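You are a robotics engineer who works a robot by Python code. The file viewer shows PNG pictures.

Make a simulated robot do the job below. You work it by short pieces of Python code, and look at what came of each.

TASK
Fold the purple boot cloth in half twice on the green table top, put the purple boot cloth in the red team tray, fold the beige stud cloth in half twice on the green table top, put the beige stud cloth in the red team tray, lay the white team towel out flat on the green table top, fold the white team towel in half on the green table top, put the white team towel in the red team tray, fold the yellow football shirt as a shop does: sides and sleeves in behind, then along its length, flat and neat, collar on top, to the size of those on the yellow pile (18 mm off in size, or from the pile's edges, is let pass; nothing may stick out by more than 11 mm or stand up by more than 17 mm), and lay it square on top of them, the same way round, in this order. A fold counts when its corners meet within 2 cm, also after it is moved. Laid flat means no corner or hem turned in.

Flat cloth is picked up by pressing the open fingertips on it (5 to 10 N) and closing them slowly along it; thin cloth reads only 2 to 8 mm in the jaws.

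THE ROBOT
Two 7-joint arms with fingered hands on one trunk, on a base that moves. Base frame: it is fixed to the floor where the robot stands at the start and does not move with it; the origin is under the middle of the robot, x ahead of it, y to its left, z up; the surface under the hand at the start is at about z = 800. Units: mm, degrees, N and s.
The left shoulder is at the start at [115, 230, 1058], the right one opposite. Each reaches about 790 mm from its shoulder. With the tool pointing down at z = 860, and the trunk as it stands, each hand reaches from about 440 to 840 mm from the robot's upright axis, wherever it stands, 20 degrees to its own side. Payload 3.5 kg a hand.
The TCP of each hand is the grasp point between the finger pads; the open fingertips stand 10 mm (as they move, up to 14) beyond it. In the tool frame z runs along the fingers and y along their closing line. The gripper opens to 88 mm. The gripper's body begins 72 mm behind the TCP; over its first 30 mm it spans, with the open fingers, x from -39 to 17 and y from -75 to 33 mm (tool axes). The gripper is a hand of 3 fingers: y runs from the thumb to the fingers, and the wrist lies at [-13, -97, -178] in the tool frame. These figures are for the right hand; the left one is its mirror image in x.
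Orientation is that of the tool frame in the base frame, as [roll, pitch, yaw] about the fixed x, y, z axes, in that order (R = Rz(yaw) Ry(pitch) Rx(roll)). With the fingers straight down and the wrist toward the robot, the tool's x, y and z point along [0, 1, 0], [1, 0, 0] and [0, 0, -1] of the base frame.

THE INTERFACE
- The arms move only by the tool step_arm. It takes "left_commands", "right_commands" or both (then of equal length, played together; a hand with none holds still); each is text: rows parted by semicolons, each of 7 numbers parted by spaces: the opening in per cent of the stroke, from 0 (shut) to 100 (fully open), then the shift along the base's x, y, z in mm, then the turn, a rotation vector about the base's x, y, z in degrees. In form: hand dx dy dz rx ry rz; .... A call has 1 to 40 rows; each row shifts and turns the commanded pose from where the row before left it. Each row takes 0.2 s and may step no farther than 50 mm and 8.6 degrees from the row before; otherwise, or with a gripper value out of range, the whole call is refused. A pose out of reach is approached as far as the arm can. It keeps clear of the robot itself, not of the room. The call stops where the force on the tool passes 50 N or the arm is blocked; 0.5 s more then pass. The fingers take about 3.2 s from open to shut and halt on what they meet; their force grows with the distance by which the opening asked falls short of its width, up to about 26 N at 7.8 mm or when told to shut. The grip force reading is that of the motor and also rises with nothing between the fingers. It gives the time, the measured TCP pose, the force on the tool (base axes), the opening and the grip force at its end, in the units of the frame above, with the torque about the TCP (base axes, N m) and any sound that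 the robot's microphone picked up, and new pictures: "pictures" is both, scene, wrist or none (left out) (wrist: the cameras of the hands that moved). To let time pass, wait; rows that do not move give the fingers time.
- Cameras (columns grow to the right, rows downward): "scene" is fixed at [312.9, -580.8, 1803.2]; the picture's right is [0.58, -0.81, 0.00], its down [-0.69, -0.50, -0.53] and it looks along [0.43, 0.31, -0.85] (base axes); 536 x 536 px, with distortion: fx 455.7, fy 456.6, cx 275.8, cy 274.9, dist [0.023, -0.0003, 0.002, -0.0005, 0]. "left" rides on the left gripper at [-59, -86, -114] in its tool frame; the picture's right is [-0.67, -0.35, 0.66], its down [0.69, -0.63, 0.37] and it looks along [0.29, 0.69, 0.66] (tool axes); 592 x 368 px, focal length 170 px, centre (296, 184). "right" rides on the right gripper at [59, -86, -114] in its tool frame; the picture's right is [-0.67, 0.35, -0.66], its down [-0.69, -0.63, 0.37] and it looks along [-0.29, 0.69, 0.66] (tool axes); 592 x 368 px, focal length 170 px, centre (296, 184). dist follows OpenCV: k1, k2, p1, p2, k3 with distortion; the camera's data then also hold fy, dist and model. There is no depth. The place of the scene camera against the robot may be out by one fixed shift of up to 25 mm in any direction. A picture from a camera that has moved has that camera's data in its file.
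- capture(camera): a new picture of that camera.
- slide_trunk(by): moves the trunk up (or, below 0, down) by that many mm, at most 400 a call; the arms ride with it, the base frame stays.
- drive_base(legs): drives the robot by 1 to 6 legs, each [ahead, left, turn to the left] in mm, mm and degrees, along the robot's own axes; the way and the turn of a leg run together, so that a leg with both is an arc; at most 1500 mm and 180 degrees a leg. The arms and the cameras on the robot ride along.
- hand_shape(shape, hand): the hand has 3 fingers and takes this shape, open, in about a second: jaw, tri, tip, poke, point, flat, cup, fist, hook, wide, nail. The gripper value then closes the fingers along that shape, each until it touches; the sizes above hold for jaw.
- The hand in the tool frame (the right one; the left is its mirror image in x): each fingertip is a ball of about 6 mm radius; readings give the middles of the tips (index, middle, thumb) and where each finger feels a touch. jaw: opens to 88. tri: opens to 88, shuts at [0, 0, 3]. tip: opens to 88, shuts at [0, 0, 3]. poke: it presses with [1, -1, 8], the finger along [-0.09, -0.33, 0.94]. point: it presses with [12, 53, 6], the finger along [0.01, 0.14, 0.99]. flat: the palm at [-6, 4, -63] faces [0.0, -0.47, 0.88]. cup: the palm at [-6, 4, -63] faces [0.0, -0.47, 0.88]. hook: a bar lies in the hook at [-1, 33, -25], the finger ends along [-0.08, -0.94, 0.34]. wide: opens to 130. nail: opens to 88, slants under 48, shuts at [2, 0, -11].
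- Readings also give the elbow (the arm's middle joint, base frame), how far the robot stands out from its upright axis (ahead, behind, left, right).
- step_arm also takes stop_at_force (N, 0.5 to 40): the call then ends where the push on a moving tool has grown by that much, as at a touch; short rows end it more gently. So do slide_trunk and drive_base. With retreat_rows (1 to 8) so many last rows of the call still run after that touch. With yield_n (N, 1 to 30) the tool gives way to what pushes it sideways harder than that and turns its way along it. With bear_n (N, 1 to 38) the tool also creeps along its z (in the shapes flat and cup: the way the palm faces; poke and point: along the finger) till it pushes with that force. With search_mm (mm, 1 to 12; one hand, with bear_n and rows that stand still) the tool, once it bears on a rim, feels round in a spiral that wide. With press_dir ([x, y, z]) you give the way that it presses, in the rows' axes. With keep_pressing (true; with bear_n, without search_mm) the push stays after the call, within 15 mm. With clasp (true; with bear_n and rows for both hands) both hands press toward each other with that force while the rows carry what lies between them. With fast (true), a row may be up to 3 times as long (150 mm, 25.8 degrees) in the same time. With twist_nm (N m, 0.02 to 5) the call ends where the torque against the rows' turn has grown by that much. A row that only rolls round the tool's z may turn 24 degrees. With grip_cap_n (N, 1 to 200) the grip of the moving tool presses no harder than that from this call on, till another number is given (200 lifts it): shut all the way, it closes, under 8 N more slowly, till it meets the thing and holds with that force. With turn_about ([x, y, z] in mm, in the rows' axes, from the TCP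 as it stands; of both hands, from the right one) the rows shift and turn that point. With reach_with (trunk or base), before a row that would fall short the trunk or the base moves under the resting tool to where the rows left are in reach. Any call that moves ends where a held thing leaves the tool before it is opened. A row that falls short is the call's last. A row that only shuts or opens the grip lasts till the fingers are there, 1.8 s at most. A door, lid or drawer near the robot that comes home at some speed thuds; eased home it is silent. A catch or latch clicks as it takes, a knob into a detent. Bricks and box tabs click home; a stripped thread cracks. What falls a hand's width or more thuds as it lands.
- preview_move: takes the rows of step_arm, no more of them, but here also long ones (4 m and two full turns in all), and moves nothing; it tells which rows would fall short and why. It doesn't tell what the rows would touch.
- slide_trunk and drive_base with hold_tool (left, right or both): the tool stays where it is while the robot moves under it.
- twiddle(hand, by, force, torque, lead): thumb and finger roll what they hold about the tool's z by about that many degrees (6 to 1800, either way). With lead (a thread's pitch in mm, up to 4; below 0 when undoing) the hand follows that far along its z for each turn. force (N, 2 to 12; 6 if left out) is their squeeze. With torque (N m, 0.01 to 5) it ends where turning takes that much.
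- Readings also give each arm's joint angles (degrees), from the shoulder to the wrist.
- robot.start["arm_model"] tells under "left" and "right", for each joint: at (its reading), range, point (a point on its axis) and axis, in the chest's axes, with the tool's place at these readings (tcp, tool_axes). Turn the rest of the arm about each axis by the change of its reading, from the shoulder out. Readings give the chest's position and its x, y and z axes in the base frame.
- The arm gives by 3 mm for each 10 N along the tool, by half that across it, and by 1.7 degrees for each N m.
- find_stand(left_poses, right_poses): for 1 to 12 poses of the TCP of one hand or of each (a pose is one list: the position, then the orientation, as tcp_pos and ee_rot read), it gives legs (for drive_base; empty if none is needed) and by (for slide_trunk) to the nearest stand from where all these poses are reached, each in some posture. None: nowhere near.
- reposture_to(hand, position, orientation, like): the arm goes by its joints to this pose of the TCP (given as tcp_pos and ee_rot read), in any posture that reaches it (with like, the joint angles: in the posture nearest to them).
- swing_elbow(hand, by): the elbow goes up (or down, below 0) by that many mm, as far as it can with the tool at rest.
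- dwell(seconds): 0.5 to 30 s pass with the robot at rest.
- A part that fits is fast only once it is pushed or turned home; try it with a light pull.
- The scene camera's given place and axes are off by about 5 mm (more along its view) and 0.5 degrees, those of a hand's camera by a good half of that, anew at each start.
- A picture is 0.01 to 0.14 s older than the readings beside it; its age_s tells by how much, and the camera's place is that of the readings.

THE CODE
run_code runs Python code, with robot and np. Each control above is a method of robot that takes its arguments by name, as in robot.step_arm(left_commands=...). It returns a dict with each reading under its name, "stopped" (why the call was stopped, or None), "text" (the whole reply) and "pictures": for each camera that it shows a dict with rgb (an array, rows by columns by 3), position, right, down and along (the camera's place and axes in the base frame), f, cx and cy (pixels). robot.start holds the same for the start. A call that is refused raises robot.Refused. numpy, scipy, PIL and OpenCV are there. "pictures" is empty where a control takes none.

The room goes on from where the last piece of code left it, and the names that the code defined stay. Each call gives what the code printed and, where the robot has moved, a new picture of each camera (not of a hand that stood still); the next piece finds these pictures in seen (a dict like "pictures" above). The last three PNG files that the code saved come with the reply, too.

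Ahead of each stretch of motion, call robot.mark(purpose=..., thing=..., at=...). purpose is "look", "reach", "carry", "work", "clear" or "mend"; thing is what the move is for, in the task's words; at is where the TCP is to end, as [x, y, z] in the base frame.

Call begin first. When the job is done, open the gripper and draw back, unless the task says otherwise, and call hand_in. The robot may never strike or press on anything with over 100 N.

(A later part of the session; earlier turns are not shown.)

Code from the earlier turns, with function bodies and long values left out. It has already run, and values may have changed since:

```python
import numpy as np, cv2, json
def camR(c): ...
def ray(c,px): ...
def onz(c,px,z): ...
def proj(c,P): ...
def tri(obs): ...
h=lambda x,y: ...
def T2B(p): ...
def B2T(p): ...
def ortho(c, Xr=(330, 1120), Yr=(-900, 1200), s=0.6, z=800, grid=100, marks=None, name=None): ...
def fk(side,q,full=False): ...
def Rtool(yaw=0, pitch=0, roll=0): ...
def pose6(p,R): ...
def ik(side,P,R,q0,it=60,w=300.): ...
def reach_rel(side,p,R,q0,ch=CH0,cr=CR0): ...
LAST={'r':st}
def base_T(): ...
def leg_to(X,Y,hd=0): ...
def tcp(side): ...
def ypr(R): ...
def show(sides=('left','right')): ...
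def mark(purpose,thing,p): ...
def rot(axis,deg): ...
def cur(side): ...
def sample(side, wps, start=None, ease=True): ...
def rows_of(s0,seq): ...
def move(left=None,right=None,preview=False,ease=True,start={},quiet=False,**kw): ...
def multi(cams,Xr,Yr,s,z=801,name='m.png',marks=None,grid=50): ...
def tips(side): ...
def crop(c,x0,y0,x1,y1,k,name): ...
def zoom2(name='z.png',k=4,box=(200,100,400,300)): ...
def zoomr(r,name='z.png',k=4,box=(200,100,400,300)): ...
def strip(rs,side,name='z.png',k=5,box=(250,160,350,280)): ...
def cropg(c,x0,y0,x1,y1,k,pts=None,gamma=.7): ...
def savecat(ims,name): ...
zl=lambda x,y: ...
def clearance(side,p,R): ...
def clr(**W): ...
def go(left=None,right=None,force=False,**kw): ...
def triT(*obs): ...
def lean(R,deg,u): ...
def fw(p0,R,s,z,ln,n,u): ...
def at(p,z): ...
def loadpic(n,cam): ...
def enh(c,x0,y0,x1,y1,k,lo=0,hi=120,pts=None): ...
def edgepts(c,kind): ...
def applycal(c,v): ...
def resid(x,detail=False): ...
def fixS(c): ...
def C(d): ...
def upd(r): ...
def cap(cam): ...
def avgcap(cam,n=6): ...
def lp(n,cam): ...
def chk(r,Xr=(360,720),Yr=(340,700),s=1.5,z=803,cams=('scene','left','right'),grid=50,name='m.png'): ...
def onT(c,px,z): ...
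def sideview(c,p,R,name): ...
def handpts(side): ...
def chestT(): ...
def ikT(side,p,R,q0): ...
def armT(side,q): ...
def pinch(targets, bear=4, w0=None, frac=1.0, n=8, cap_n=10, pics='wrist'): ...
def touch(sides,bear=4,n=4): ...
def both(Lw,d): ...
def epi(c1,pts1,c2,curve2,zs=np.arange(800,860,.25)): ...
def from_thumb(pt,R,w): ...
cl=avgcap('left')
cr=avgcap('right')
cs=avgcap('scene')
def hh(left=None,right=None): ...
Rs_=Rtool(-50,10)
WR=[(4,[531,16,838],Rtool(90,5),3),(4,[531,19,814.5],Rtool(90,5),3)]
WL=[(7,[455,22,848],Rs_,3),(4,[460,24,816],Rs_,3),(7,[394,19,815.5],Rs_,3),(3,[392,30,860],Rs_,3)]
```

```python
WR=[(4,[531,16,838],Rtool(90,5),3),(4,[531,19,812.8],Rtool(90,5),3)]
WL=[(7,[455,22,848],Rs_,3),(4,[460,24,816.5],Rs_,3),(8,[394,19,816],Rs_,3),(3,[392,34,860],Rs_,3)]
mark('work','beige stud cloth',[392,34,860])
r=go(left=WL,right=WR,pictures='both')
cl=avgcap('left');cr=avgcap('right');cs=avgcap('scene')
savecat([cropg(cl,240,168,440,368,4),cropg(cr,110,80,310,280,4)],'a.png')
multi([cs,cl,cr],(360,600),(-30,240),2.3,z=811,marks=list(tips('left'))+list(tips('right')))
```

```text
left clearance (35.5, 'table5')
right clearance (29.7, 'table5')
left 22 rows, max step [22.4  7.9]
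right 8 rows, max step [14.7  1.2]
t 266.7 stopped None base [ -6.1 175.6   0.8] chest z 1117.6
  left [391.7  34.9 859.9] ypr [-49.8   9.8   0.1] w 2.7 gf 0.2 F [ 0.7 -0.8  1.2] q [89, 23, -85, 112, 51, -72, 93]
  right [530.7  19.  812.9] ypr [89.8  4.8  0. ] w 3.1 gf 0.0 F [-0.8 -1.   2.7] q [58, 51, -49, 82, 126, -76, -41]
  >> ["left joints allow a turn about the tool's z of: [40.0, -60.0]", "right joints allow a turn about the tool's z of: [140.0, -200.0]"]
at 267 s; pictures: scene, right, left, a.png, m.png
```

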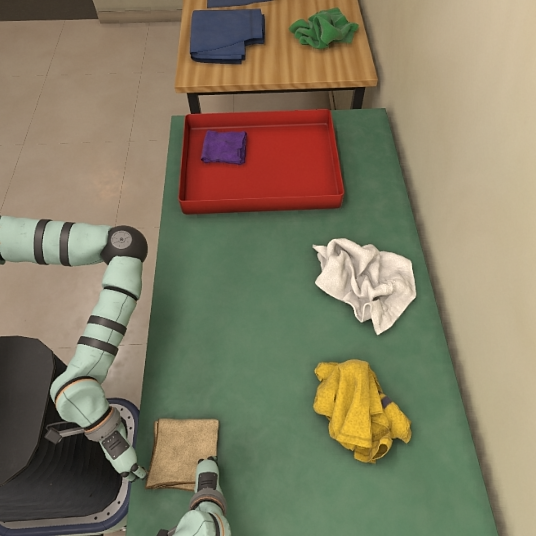

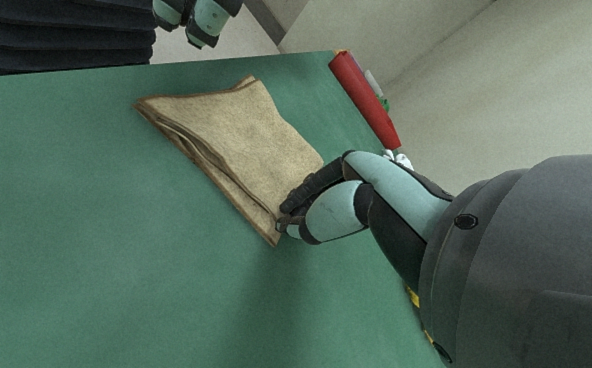

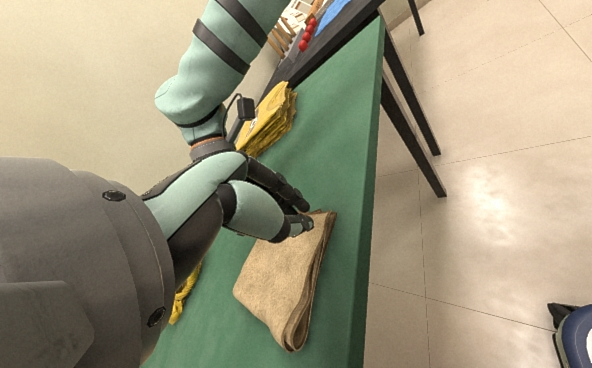

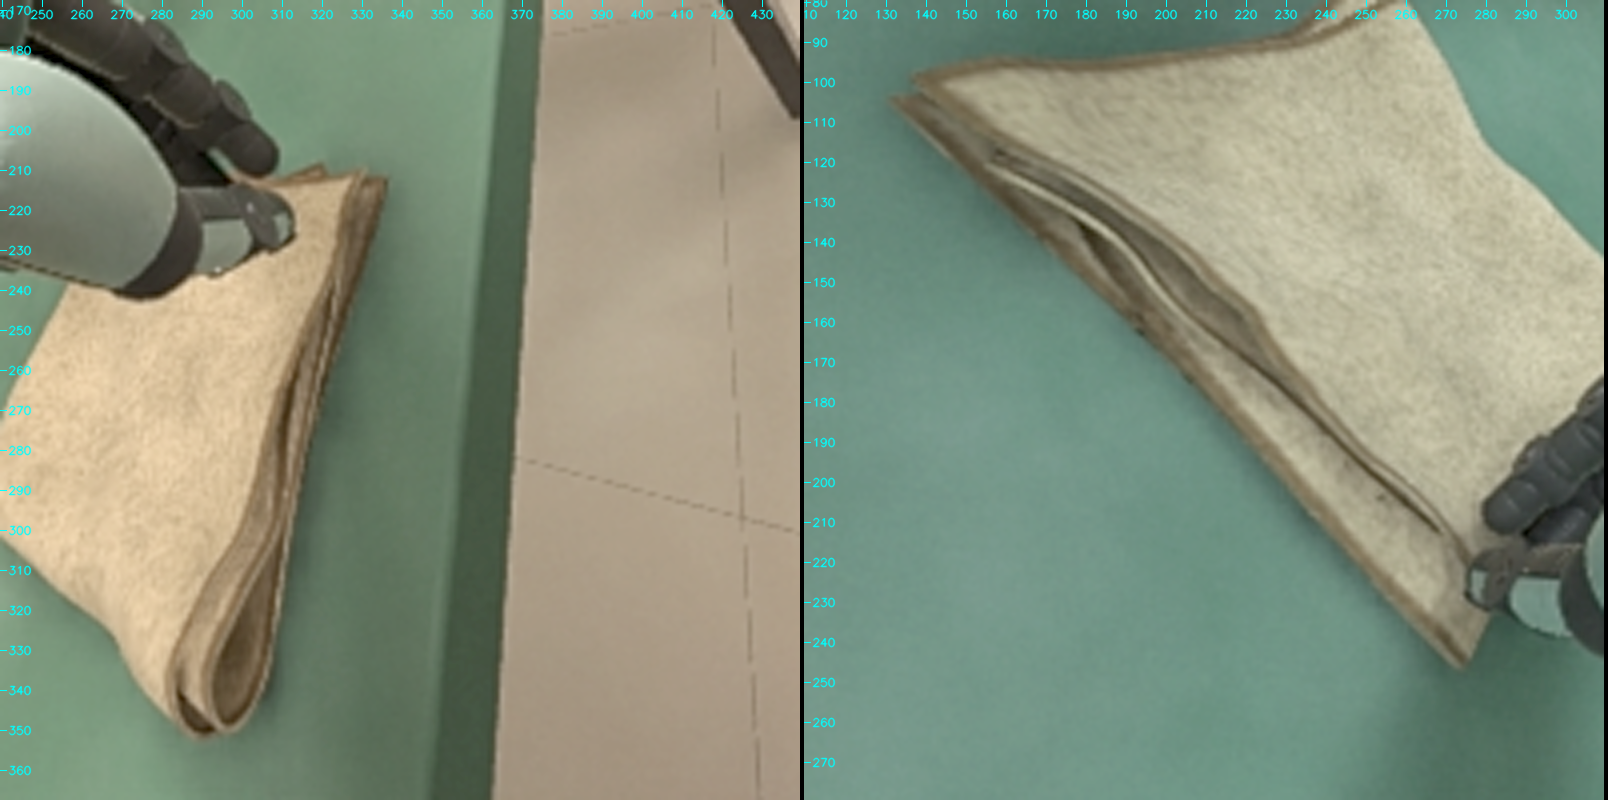

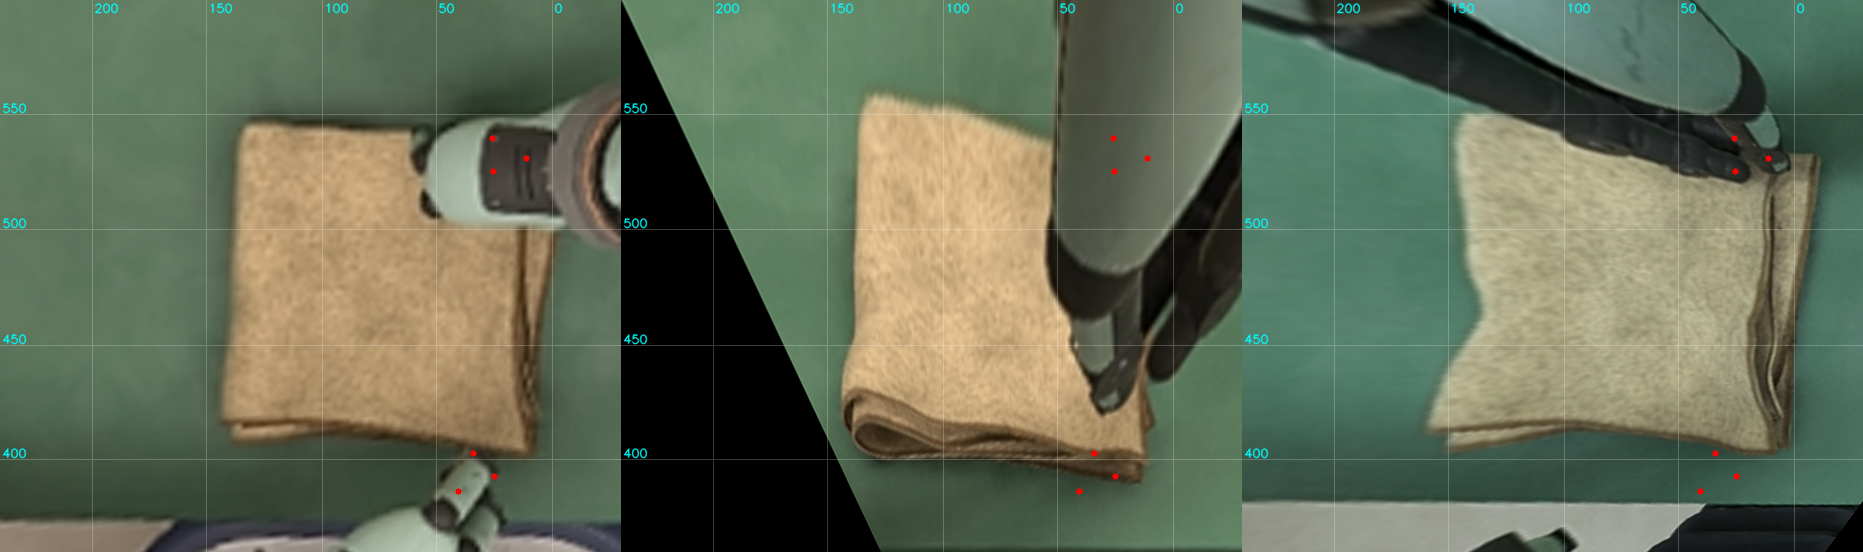

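```python
savecat([cropg(cl,295,195,345,245,16),cropg(cr,125,88,195,148,13)],'a.png')
print('c4',triT((cl,(330.5,209.5)),(cr,(136.5,99))))
print('c1',triT((cl,(336.5,212)),(cr,(131,103.5))))
print('c3',triT((cl,(320.5,208.5)),(cr,(155,120))))
```

```text
c4 ([401.1, 9.5, 808.7], [[-0.1, 0.1], [-0.5, -0.1]])
c1 ([398.1, 9.6, 801.1], [[-0.1, 0.1], [-0.5, -0.1]])
c3 ([416.7, 7.0, 808.5], [[0.0, -0.0], [0.0, 0.0]])
at 267 s; pictures: a.png
```

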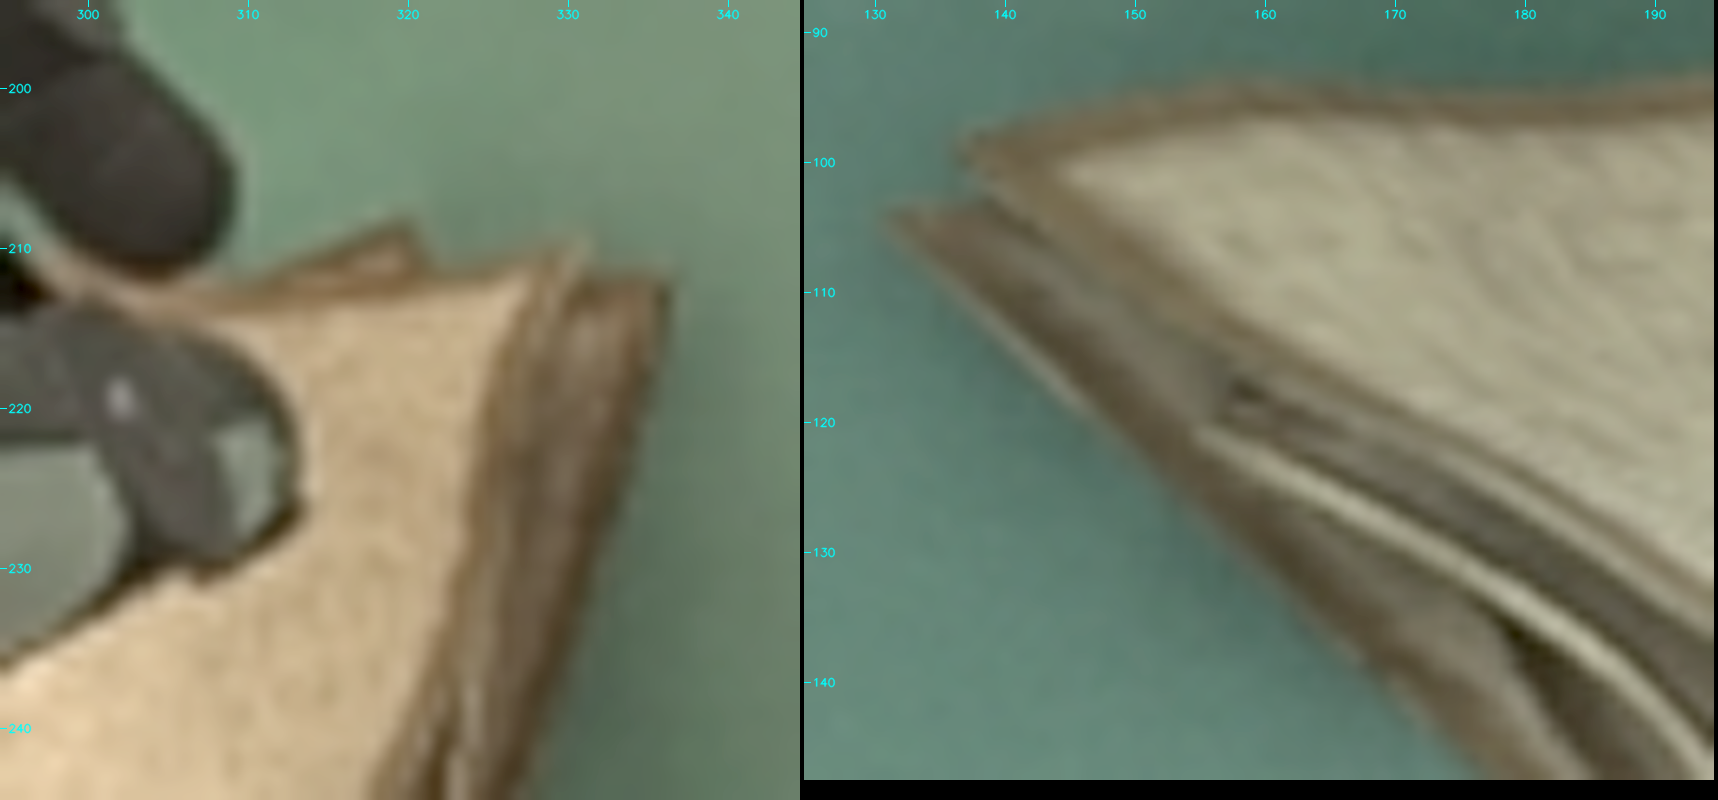

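```python
Rp=Rtool(91,-1.5)
WR=[(3,[528,14,845],Rtool(90,3),25),(4,[445,12,848],Rp,25),(4,[436,14.5,814.8],Rp,25)]
WL=[(6,[415,175,880],Rtool(-84,8),20)]
hh(WL,WR)
mark('mend','beige stud cloth',WR[-1][1])
r=go(left=WL,right=WR,pictures='none')
print(tips('right').round(1))
p,R=tcp('right');y=np.r_[R[:2,1]/np.linalg.norm(R[:2,1]),0]
r=move(right=[(7,np.r_[(p+10.5*y)[:2],815],Rtool(91,-2),(25,0)),(2,None,None,0)],ease=False,grip_cap_n=6)
r=go(right=[(3,[433,27,832],Rtool(91,12),0)],pictures='both')
cl=avgcap('left');cr=avgcap('right');cs=avgcap('scene')
savecat([cropg(cl,220,100,420,300,4),cropg(cr,150,110,350,310,4)],'a.png')
```

```text
hand-hand (81.3, 8)
left clearance (80.6, 'table5')
right clearance (27.9, 'table5')
left 6 rows, max step [34.5  5.7]
right 11 rows, max step [27.8  1.2]
t 270.1 stopped None base [ -6.1 175.6   0.8] chest z 1117.1
  left [415.  174.5 879.1] ypr [-84.    7.8  -0.2] w 19.5 gf 0.0 F [ 0.1 -0.5  0.8] q [109, 51, -111, 116, 106, -13, -8]
  right [436.3  14.7 815.2] ypr [90.9 -1.4 -0.1] w 26.9 gf 0.1 F [-0.1 -0.3  1.3] q [52, 63, -51, 109, 114, -70, -26]
  >> ["left joints allow a turn about the tool's z of: [250.0, 0.0]", "right joints allow a turn about the tool's z of: [120.0, -220.0]"]
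[[430.8  33.3 812. ]
 [444.7  33.4 811.8]
 [436.8  -5.5 813.8]]
right 9 rows, max step [1.5 0.1]
t 272.1 stopped None base [ -6.1 175.6   0.8] chest z 1117.1
  right [436.   25.  814.6] ypr [90.9 -1.9  0. ] w 8.2 gf 5.9 F [ 0.7 -2.1  1.5] q [54, 61, -52, 109, 113, -70, -24]
  >> ["right joints allow a turn about the tool's z of: [120.0, -150.0]"]
right clearance (34.7, 'table5')
right 3 rows, max step [8.6 4.6]
t 273.2 stopped None base [ -6.1 175.6   0.8] chest z 1117.1
  right [433.5  27.  832.4] ypr [91.2 11.9 -0. ] w 3.1 gf 6.3 F [0.4 0.8 0.7] q [45, 63, -44, 107, 125, -65, -39]
  >> ["right joints allow a turn about the tool's z of: [130.0, -220.0]"]
at 273 s; pictures: scene, right, left, a.png
```

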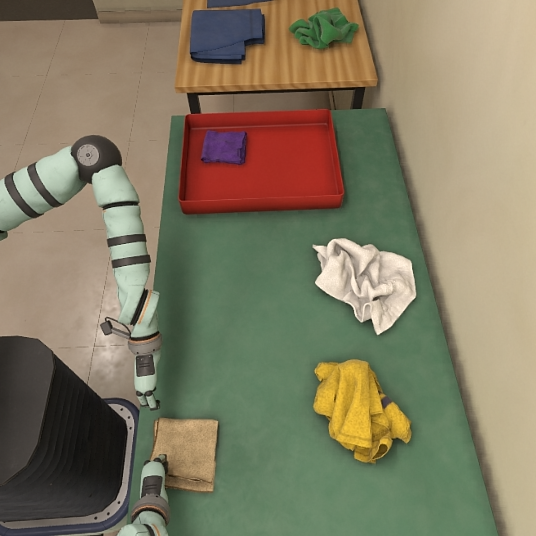

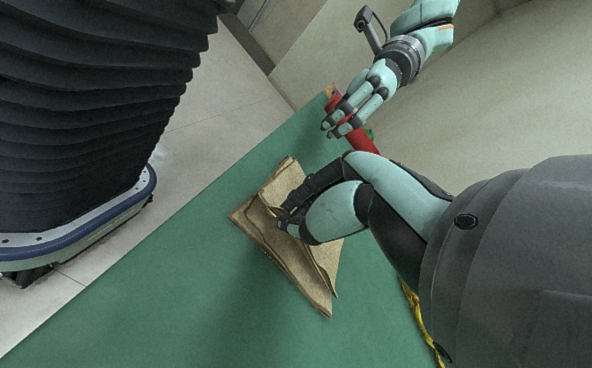

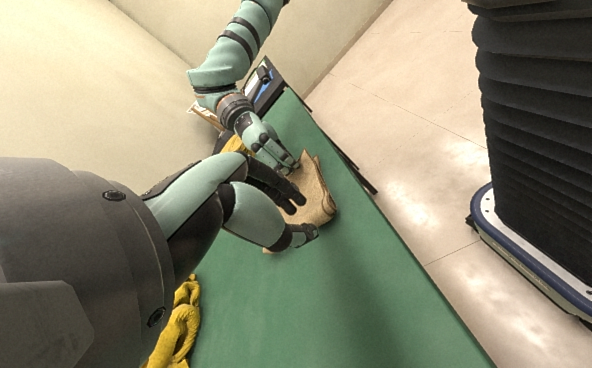

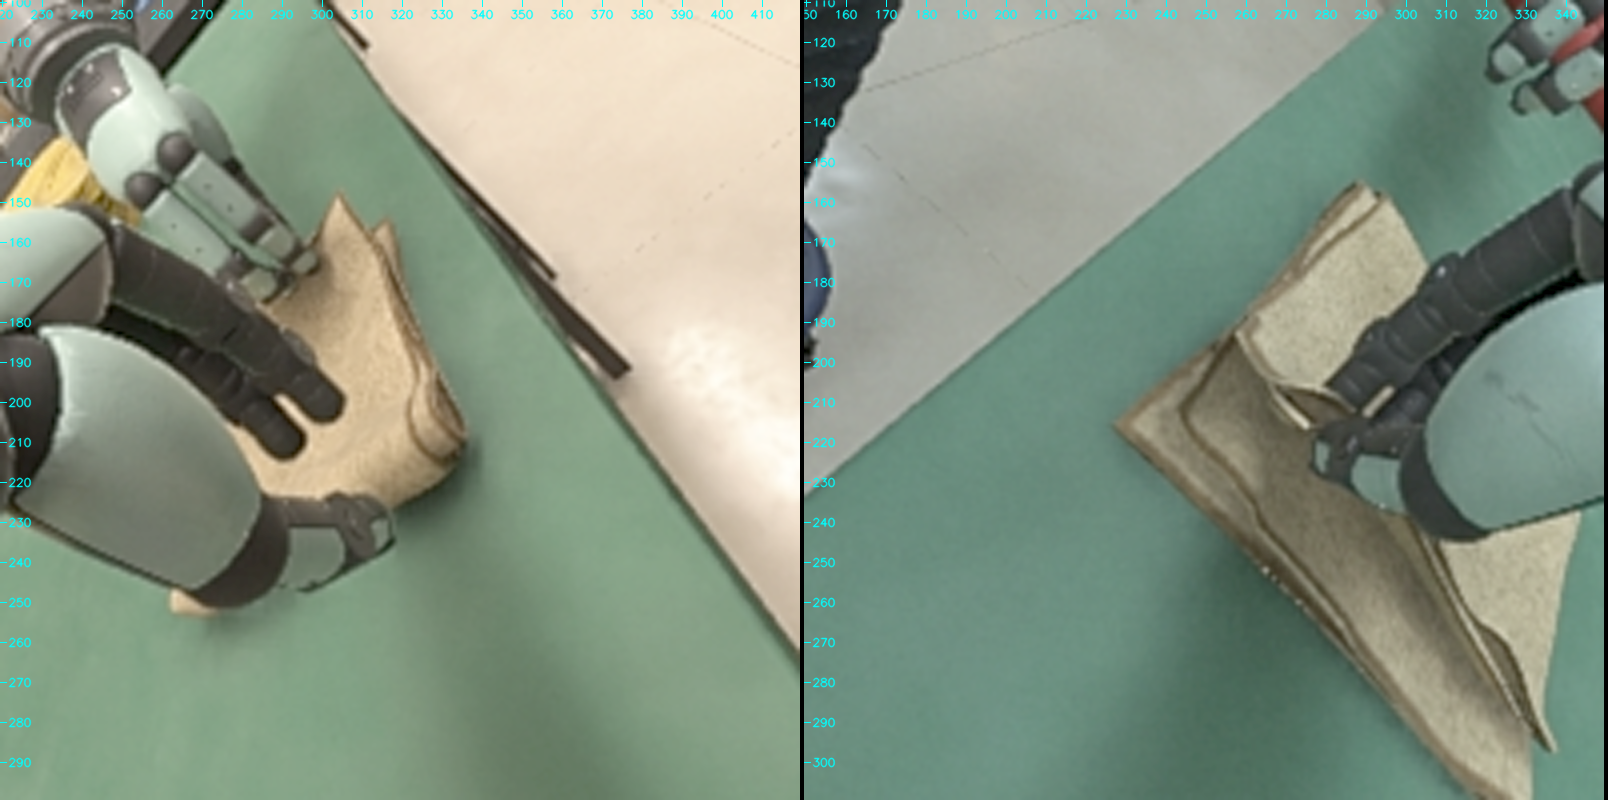

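```python
mark('mend','beige stud cloth',[428,25,819])
r=go(right=[(3,[428,26,827],Rtool(91,16),0),(2,[428,25,818.5],Rtool(91,20),0)],pictures='both')
cl=avgcap('left');cr=avgcap('right');cs=avgcap('scene')
savecat([cropg(cl,260,130,360,230,8),cropg(cr,190,130,350,290,5)],'a.png')
multi([cs,cl,cr],(360,600),(-30,240),2.3,z=804,marks=list(tips('left'))+list(tips('right')))
```

```text
right clearance (33.3, 'table4')
right 5 rows, max step [4.9 2. ]
t 274.5 stopped None base [ -6.1 175.6   0.8] chest z 1118.3
  right [427.8  25.1 818.2] ypr [91.2 19.8  0. ] w 3.5 gf 5.7 F [-0.7 -0.6  0.7] q [39, 61, -40, 104, 132, -63, -51]
  >> ["right joints allow a turn about the tool's z of: [30.0, -210.0]"]
at 275 s; pictures: scene, right, a.png, m.png
```

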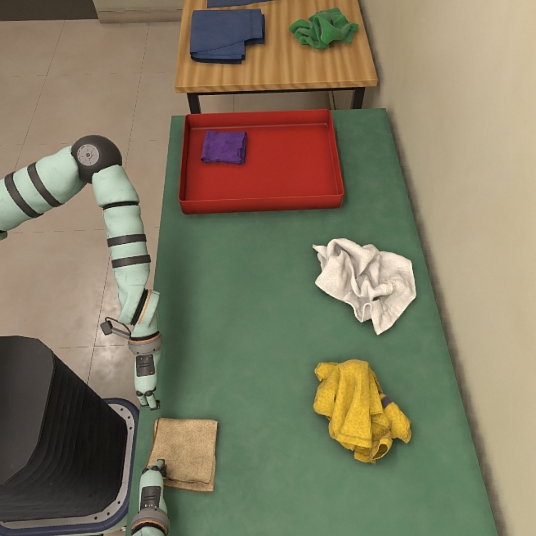

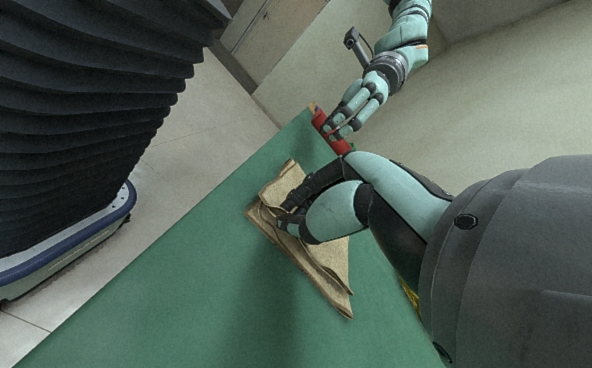

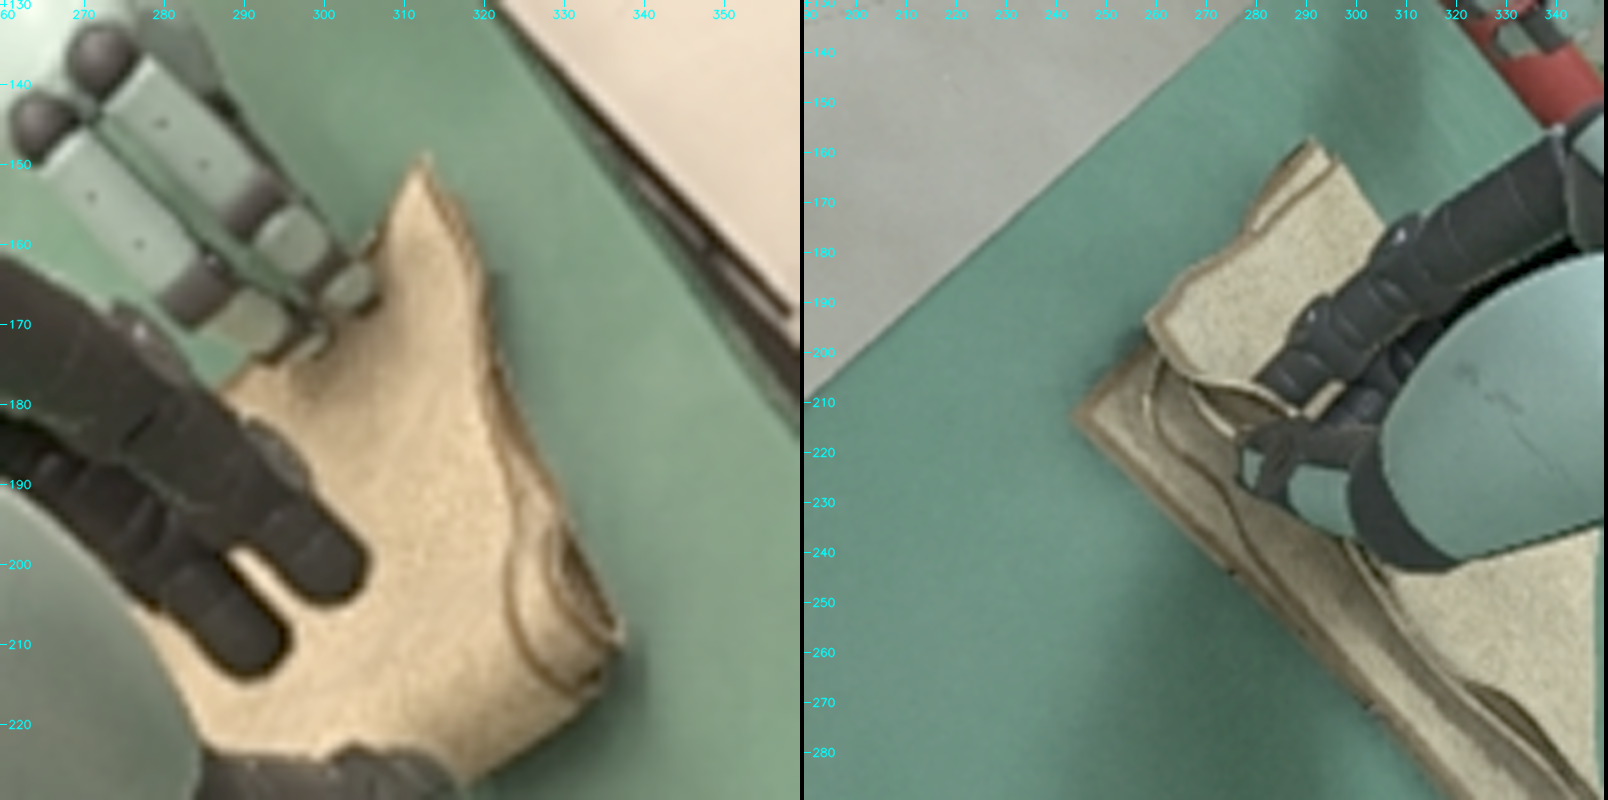

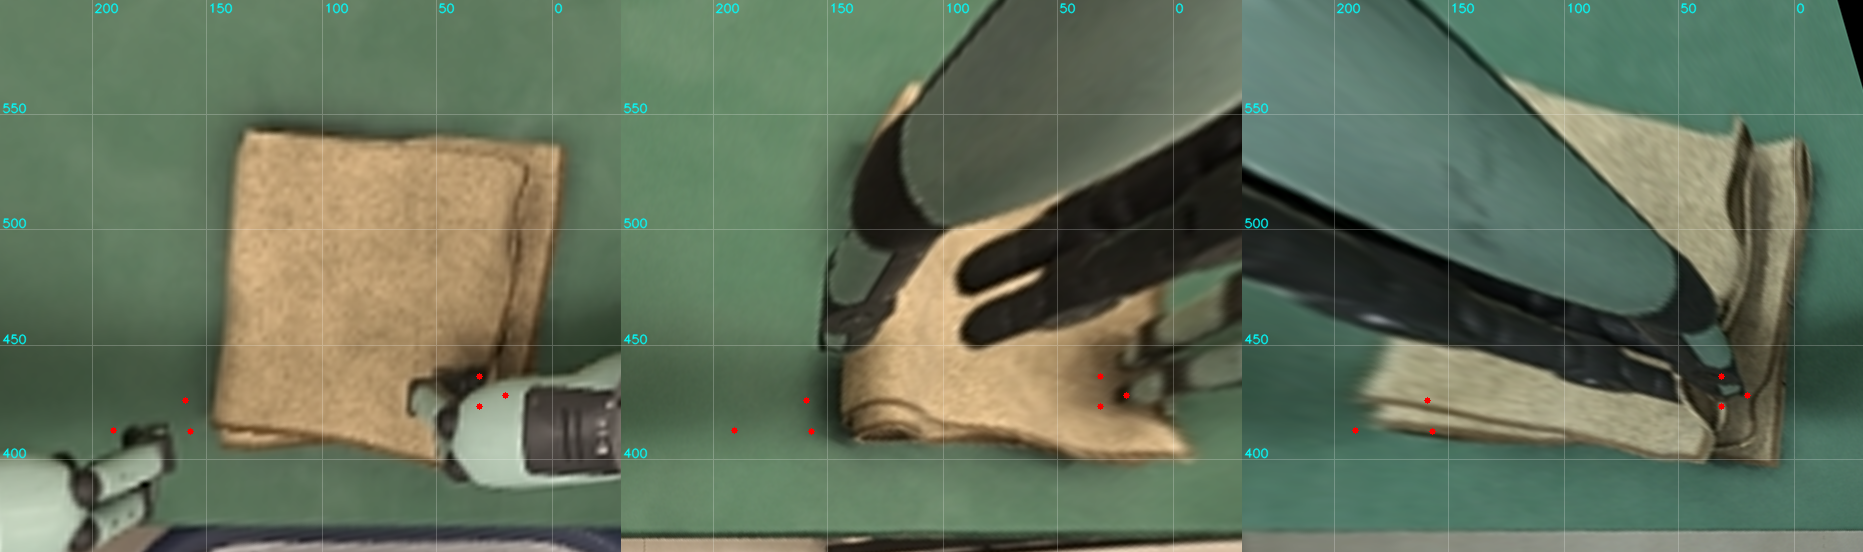

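```python
mark('clear','beige stud cloth',[420,-20,865])
r=go(right=[(5,None,None,14),(4,[424,18,819],Rtool(91,-2),14),(5,[410,-10,817.5],Rtool(91,-4),14),(2,[406,-18,819],Rtool(91,-4),14),(3,[425,-20,865],Rtool(88,0),14)],pictures='both')
cl=avgcap('left');cr=avgcap('right');cs=avgcap('scene')
savecat([cropg(cl,260,130,360,230,8),cropg(cr,230,130,370,290,5)],'a.png')
multi([cs,cl,cr],(360,600),(-30,240),2.3,z=808,marks=list(tips('left'))+list(tips('right')))
```

```text
right clearance (29.1, 'table5')
right 19 rows, max step [23.7  5.5]
t 279.2 stopped None base [ -6.1 175.6   0.8] chest z 1118.1
  right [424.8 -19.7 865.1] ypr [87.8  0.2  0. ] w 14.8 gf 0.1 F [ 0.  -0.3  0.2] q [52, 74, -48, 115, 123, -68, -26]
  >> ["right joints allow a turn about the tool's z of: [120.0, -230.0]"]
at 279 s; pictures: scene, right, a.png, m.png
```

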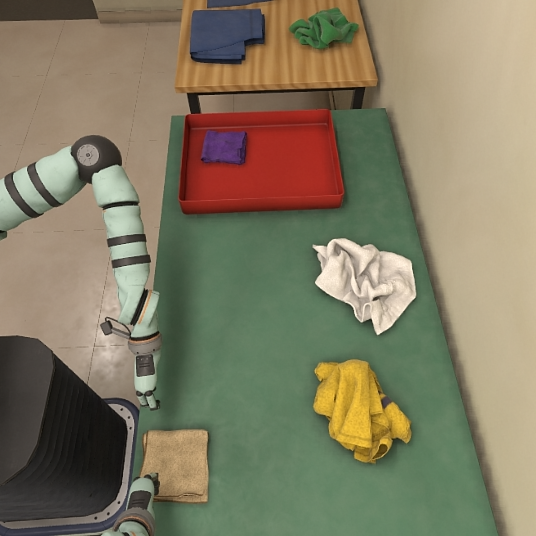

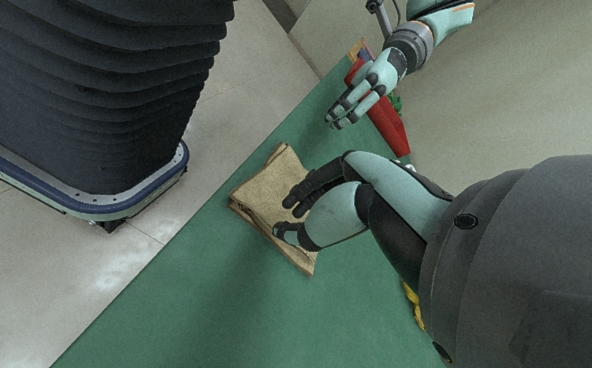

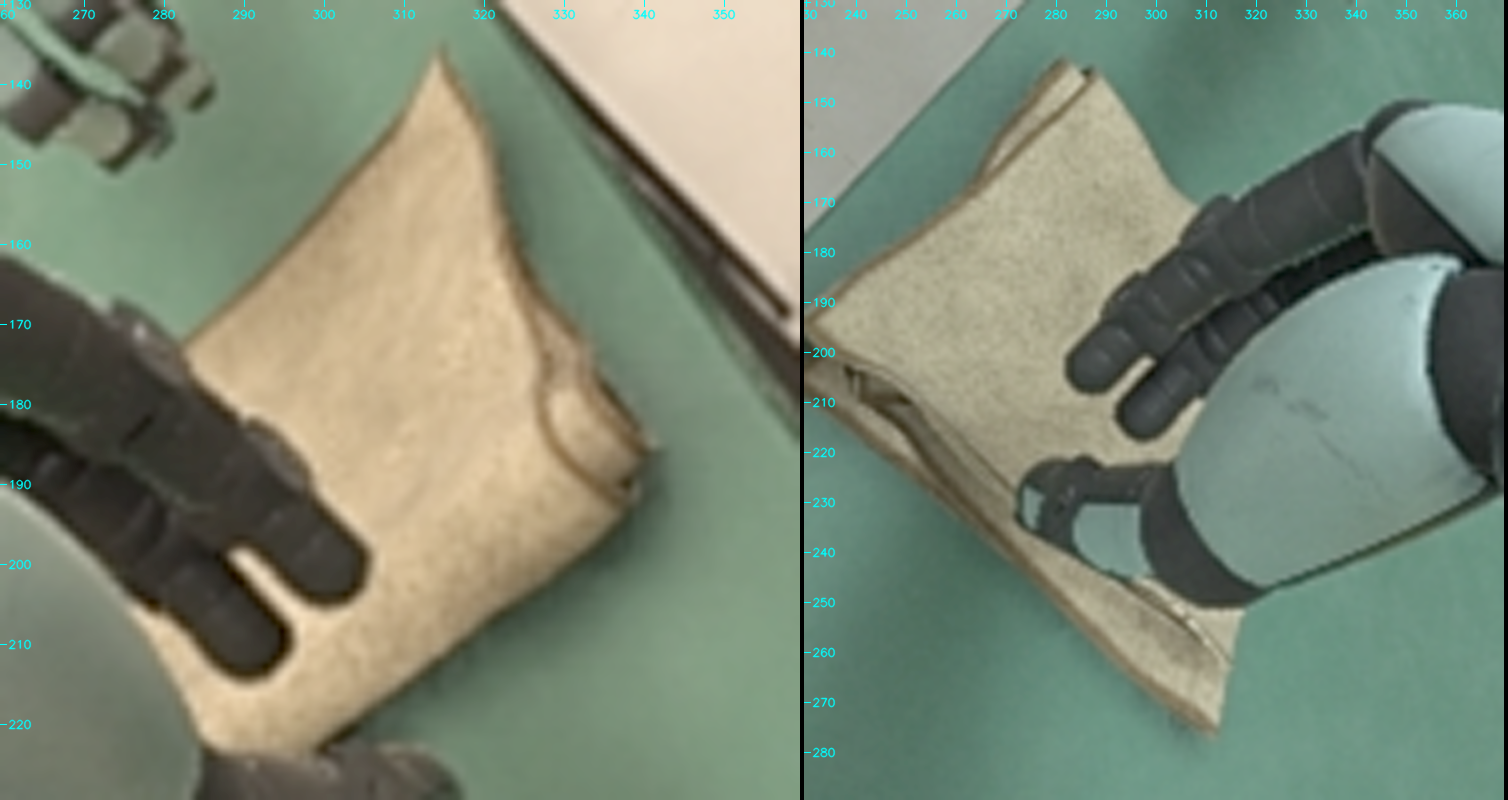

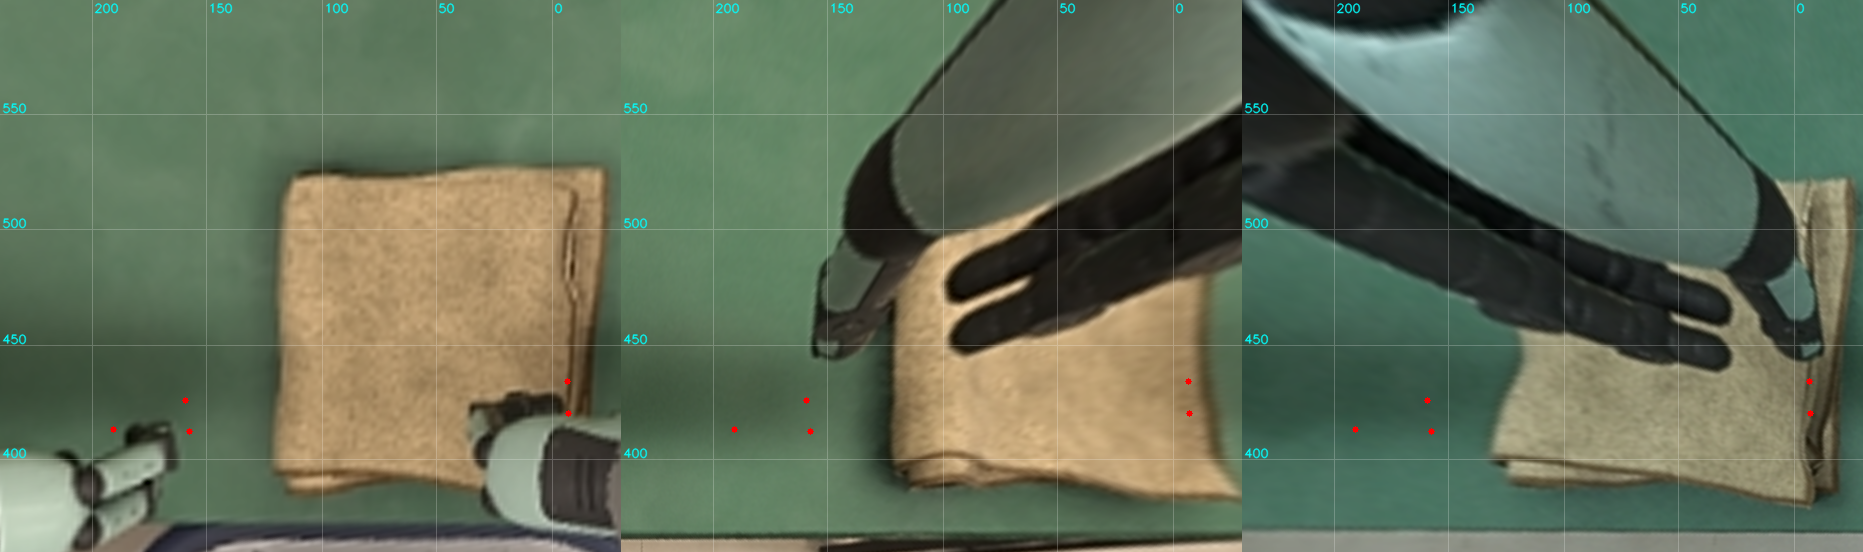

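```python
savecat([cropg(cr,215,180,275,230,16),cropg(cr,285,235,335,285,16)],'a.png')
print('c4',triT((cl,(314.5,135)),(cr,(227.5,196))))
print('c1',onT(cr,(228,206),802))
print('upper spine',triT((cs,(203,496)),(cr,(315,262))))
print('lower spine',triT((cs,(208,501.5)),(cr,(312,277))))
```

```text
c4 ([379.7, -15.1, 818.0], [[0.1, -0.0], [0.1, 0.1]])
c1 [[388.1 -15.3 802. ]]
upper spine ([518.1, -11.0, 812.2], [[-0.4, -1.1], [-0.1, 1.8]])
lower spine ([528.0, -22.5, 802.2], [[0.0, 0.1], [0.0, -0.2]])
at 279 s; pictures: a.png
```

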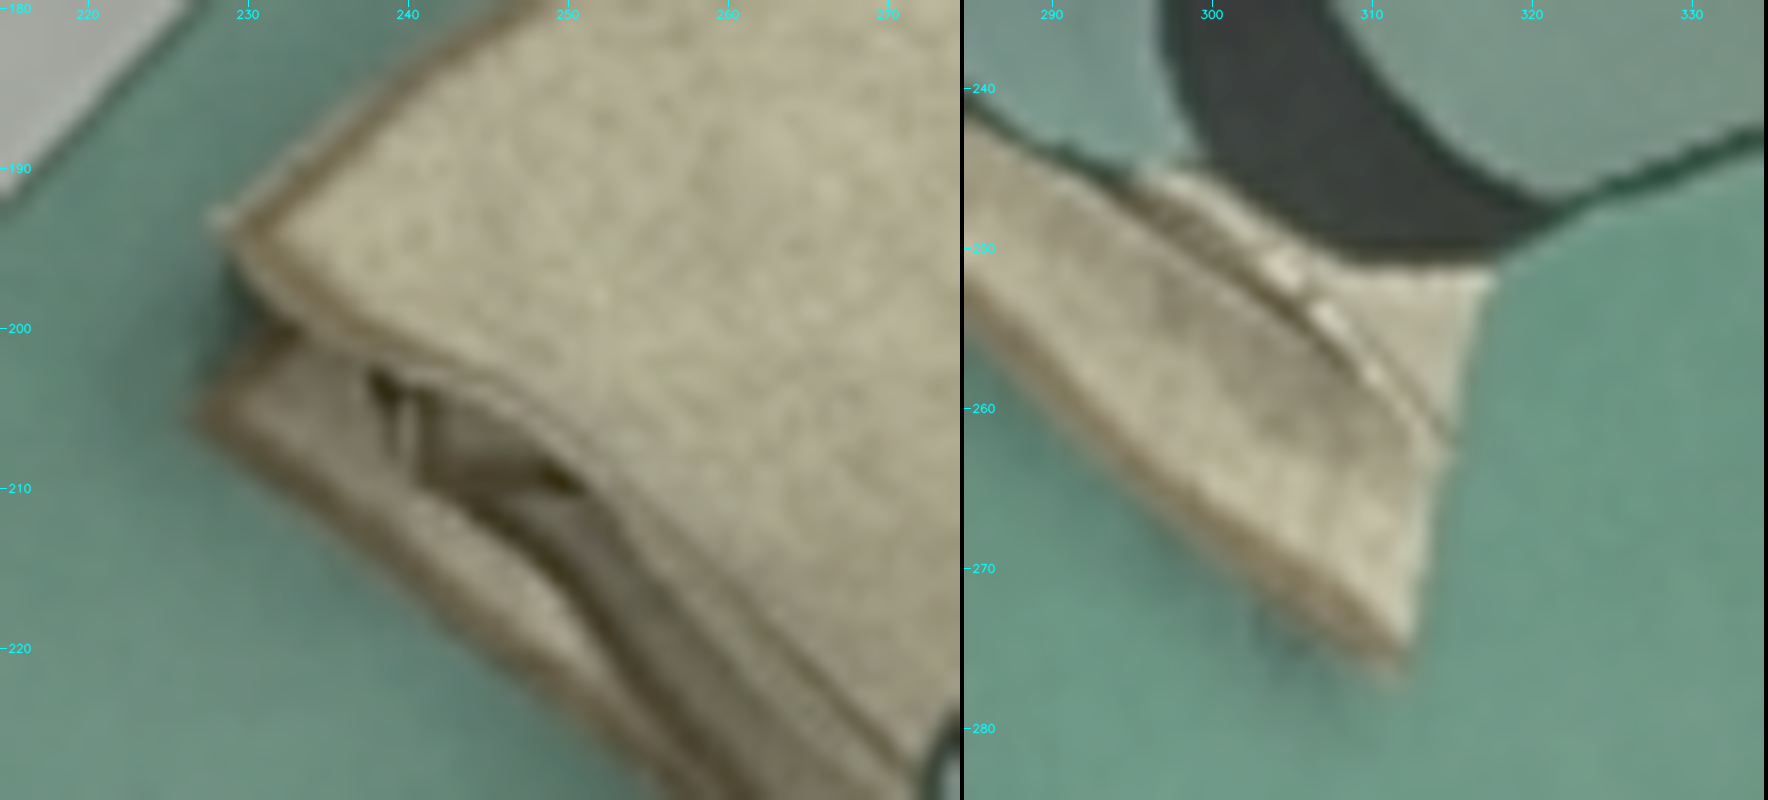

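```python
print('c4',triT((cl,(314.5,135)),(cr,(227.5,193))), onT(cr,(226,205.5),802), onT(cr,(241,210),809))
Rt=Rtool(35,25);Rt2=Rtool(35,0.5);Rl=Rtool(-90,0)
WR1=[(7,from_thumb([382,-13,845],Rt,12),Rt,12),(4,from_thumb([383,-12,809.3],Rt,12),Rt,12)]
WL1=[(6,[468,20,860],Rl,3),(4,[470,6,813.3],Rl,3)]
hh(WL1,WR1)
p=move(left=WL1,right=WR1,preview=True)
for s,W in (('left',WL1+[(5,[540,2,815],Rl,3)]),('right',WR1+[(3,from_thumb([393,-6,810.3],Rt2,12),Rt2,12)])):
    q=np.array(LAST['r'][s+'_joint angles'])
    for w in W:
        q,e=ikT(s,w[1],w[2],q); print(s,q.round(0),round(e,2))
```

```text
c4 ([378.6, -13.1, 819.1], [[0.4, -0.4], [0.9, 0.6]]) [[386.2 -16.2 802. ]] [[400.5 -13.4 809. ]]
hand-hand (21.0, 3)
left 10 rows, max step [38.7  1.6]
right 11 rows, max step [12.1  8.3]
every row is in reach
left fingertips at the last pose, as now bent (base frame): [[281.0, -370.0, 811.0], [290.0, -381.0, 811.0], [310.0, -353.0, 812.0]]
right fingertips at the last pose, as now bent (base frame): [[253.0, -309.0, 819.0], [249.0, -323.0, 818.0], [228.0, -307.0, 809.0]]
left [103.  18. -95.  74. 126. -40. -16.] 0.78
left [ 98.  12. -96.  65. 125. -39. -21.] 0.25
left [ 93.  -1. -84.  30. 137. -59. -40.] 0.29
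right [  4.  65. -21. 141.  35. -43.  45.] 0.1
right [  3.  60. -24. 136.  30. -38.  41.] 0.05
right [ 30.  63. -38. 133.  62. -74.  53.] 0.08
at 279 s; pictures: scene
```

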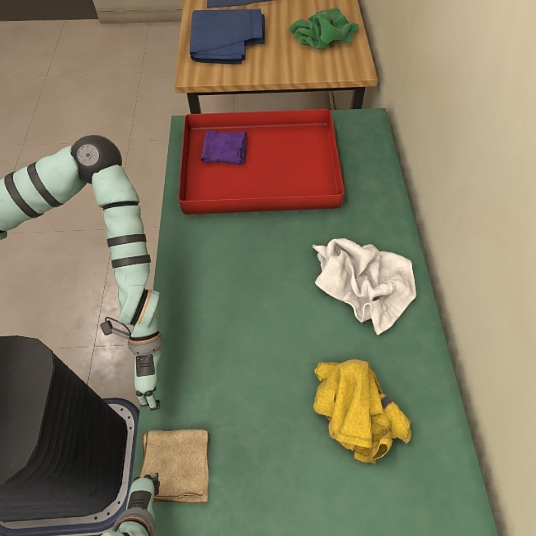

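```python
Rt=Rtool(50,25);Rt2=Rtool(50,1)
WR1=[(7,from_thumb([382,-12,845],Rt,12),Rt,12),(5,from_thumb([383,-11,809.3],Rt,12),Rt,12),(4,from_thumb([395.5,-7.5,810.3],Rt,12),Rt,12)]
WL1=[(7,[470,22,860],Rl,3),(4,[474,6,813.3],Rl,3)]
hh(WL1,WR1)
mark('mend','beige stud cloth',WR1[-1][1])
r=go(left=WL1,right=WR1,pictures='both')
print(tips('right').round(1))
cl=avgcap('left');cr=avgcap('right');cs=avgcap('scene')
savecat([cropg(cl,250,100,430,280,4),cropg(cr,200,130,380,310,4)],'a.png')
```

```text
hand-hand (29.9, 4)
left clearance (27.3, 'table5')
right clearance (28.5, 'table4')
left 11 rows, max step [33.   1.4]
right 16 rows, max step [9.9 6.4]
t 282.6 stopped None base [ -6.1 175.6   0.8] chest z 1118.8
  left [473.3   5.1 814.3] ypr [-90.    0.4   0. ] w 3.9 gf 0.1 F [0.5 0.3 4.3] q [98, 12, -96, 66, 126, -38, -22]
  right [ 4.017e+02 -1.000e-01  8.179e+02] ypr [50.1 25.   0.1] w 10.9 gf 0.1 F [ 0.2 -0.4  1. ] q [14, 70, -32, 129, 56, -23, 12]
  >> ["left joints allow a turn about the tool's z of: [30.0, -20.0]", "right joints allow a turn about the tool's z of: [100.0, -10.0]"]
[[405.1  13.2 819.6]
 [416.1   3.4 820.7]
 [395.4  -7.1 810.5]]
at 283 s; pictures: scene, right, left, a.png
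```

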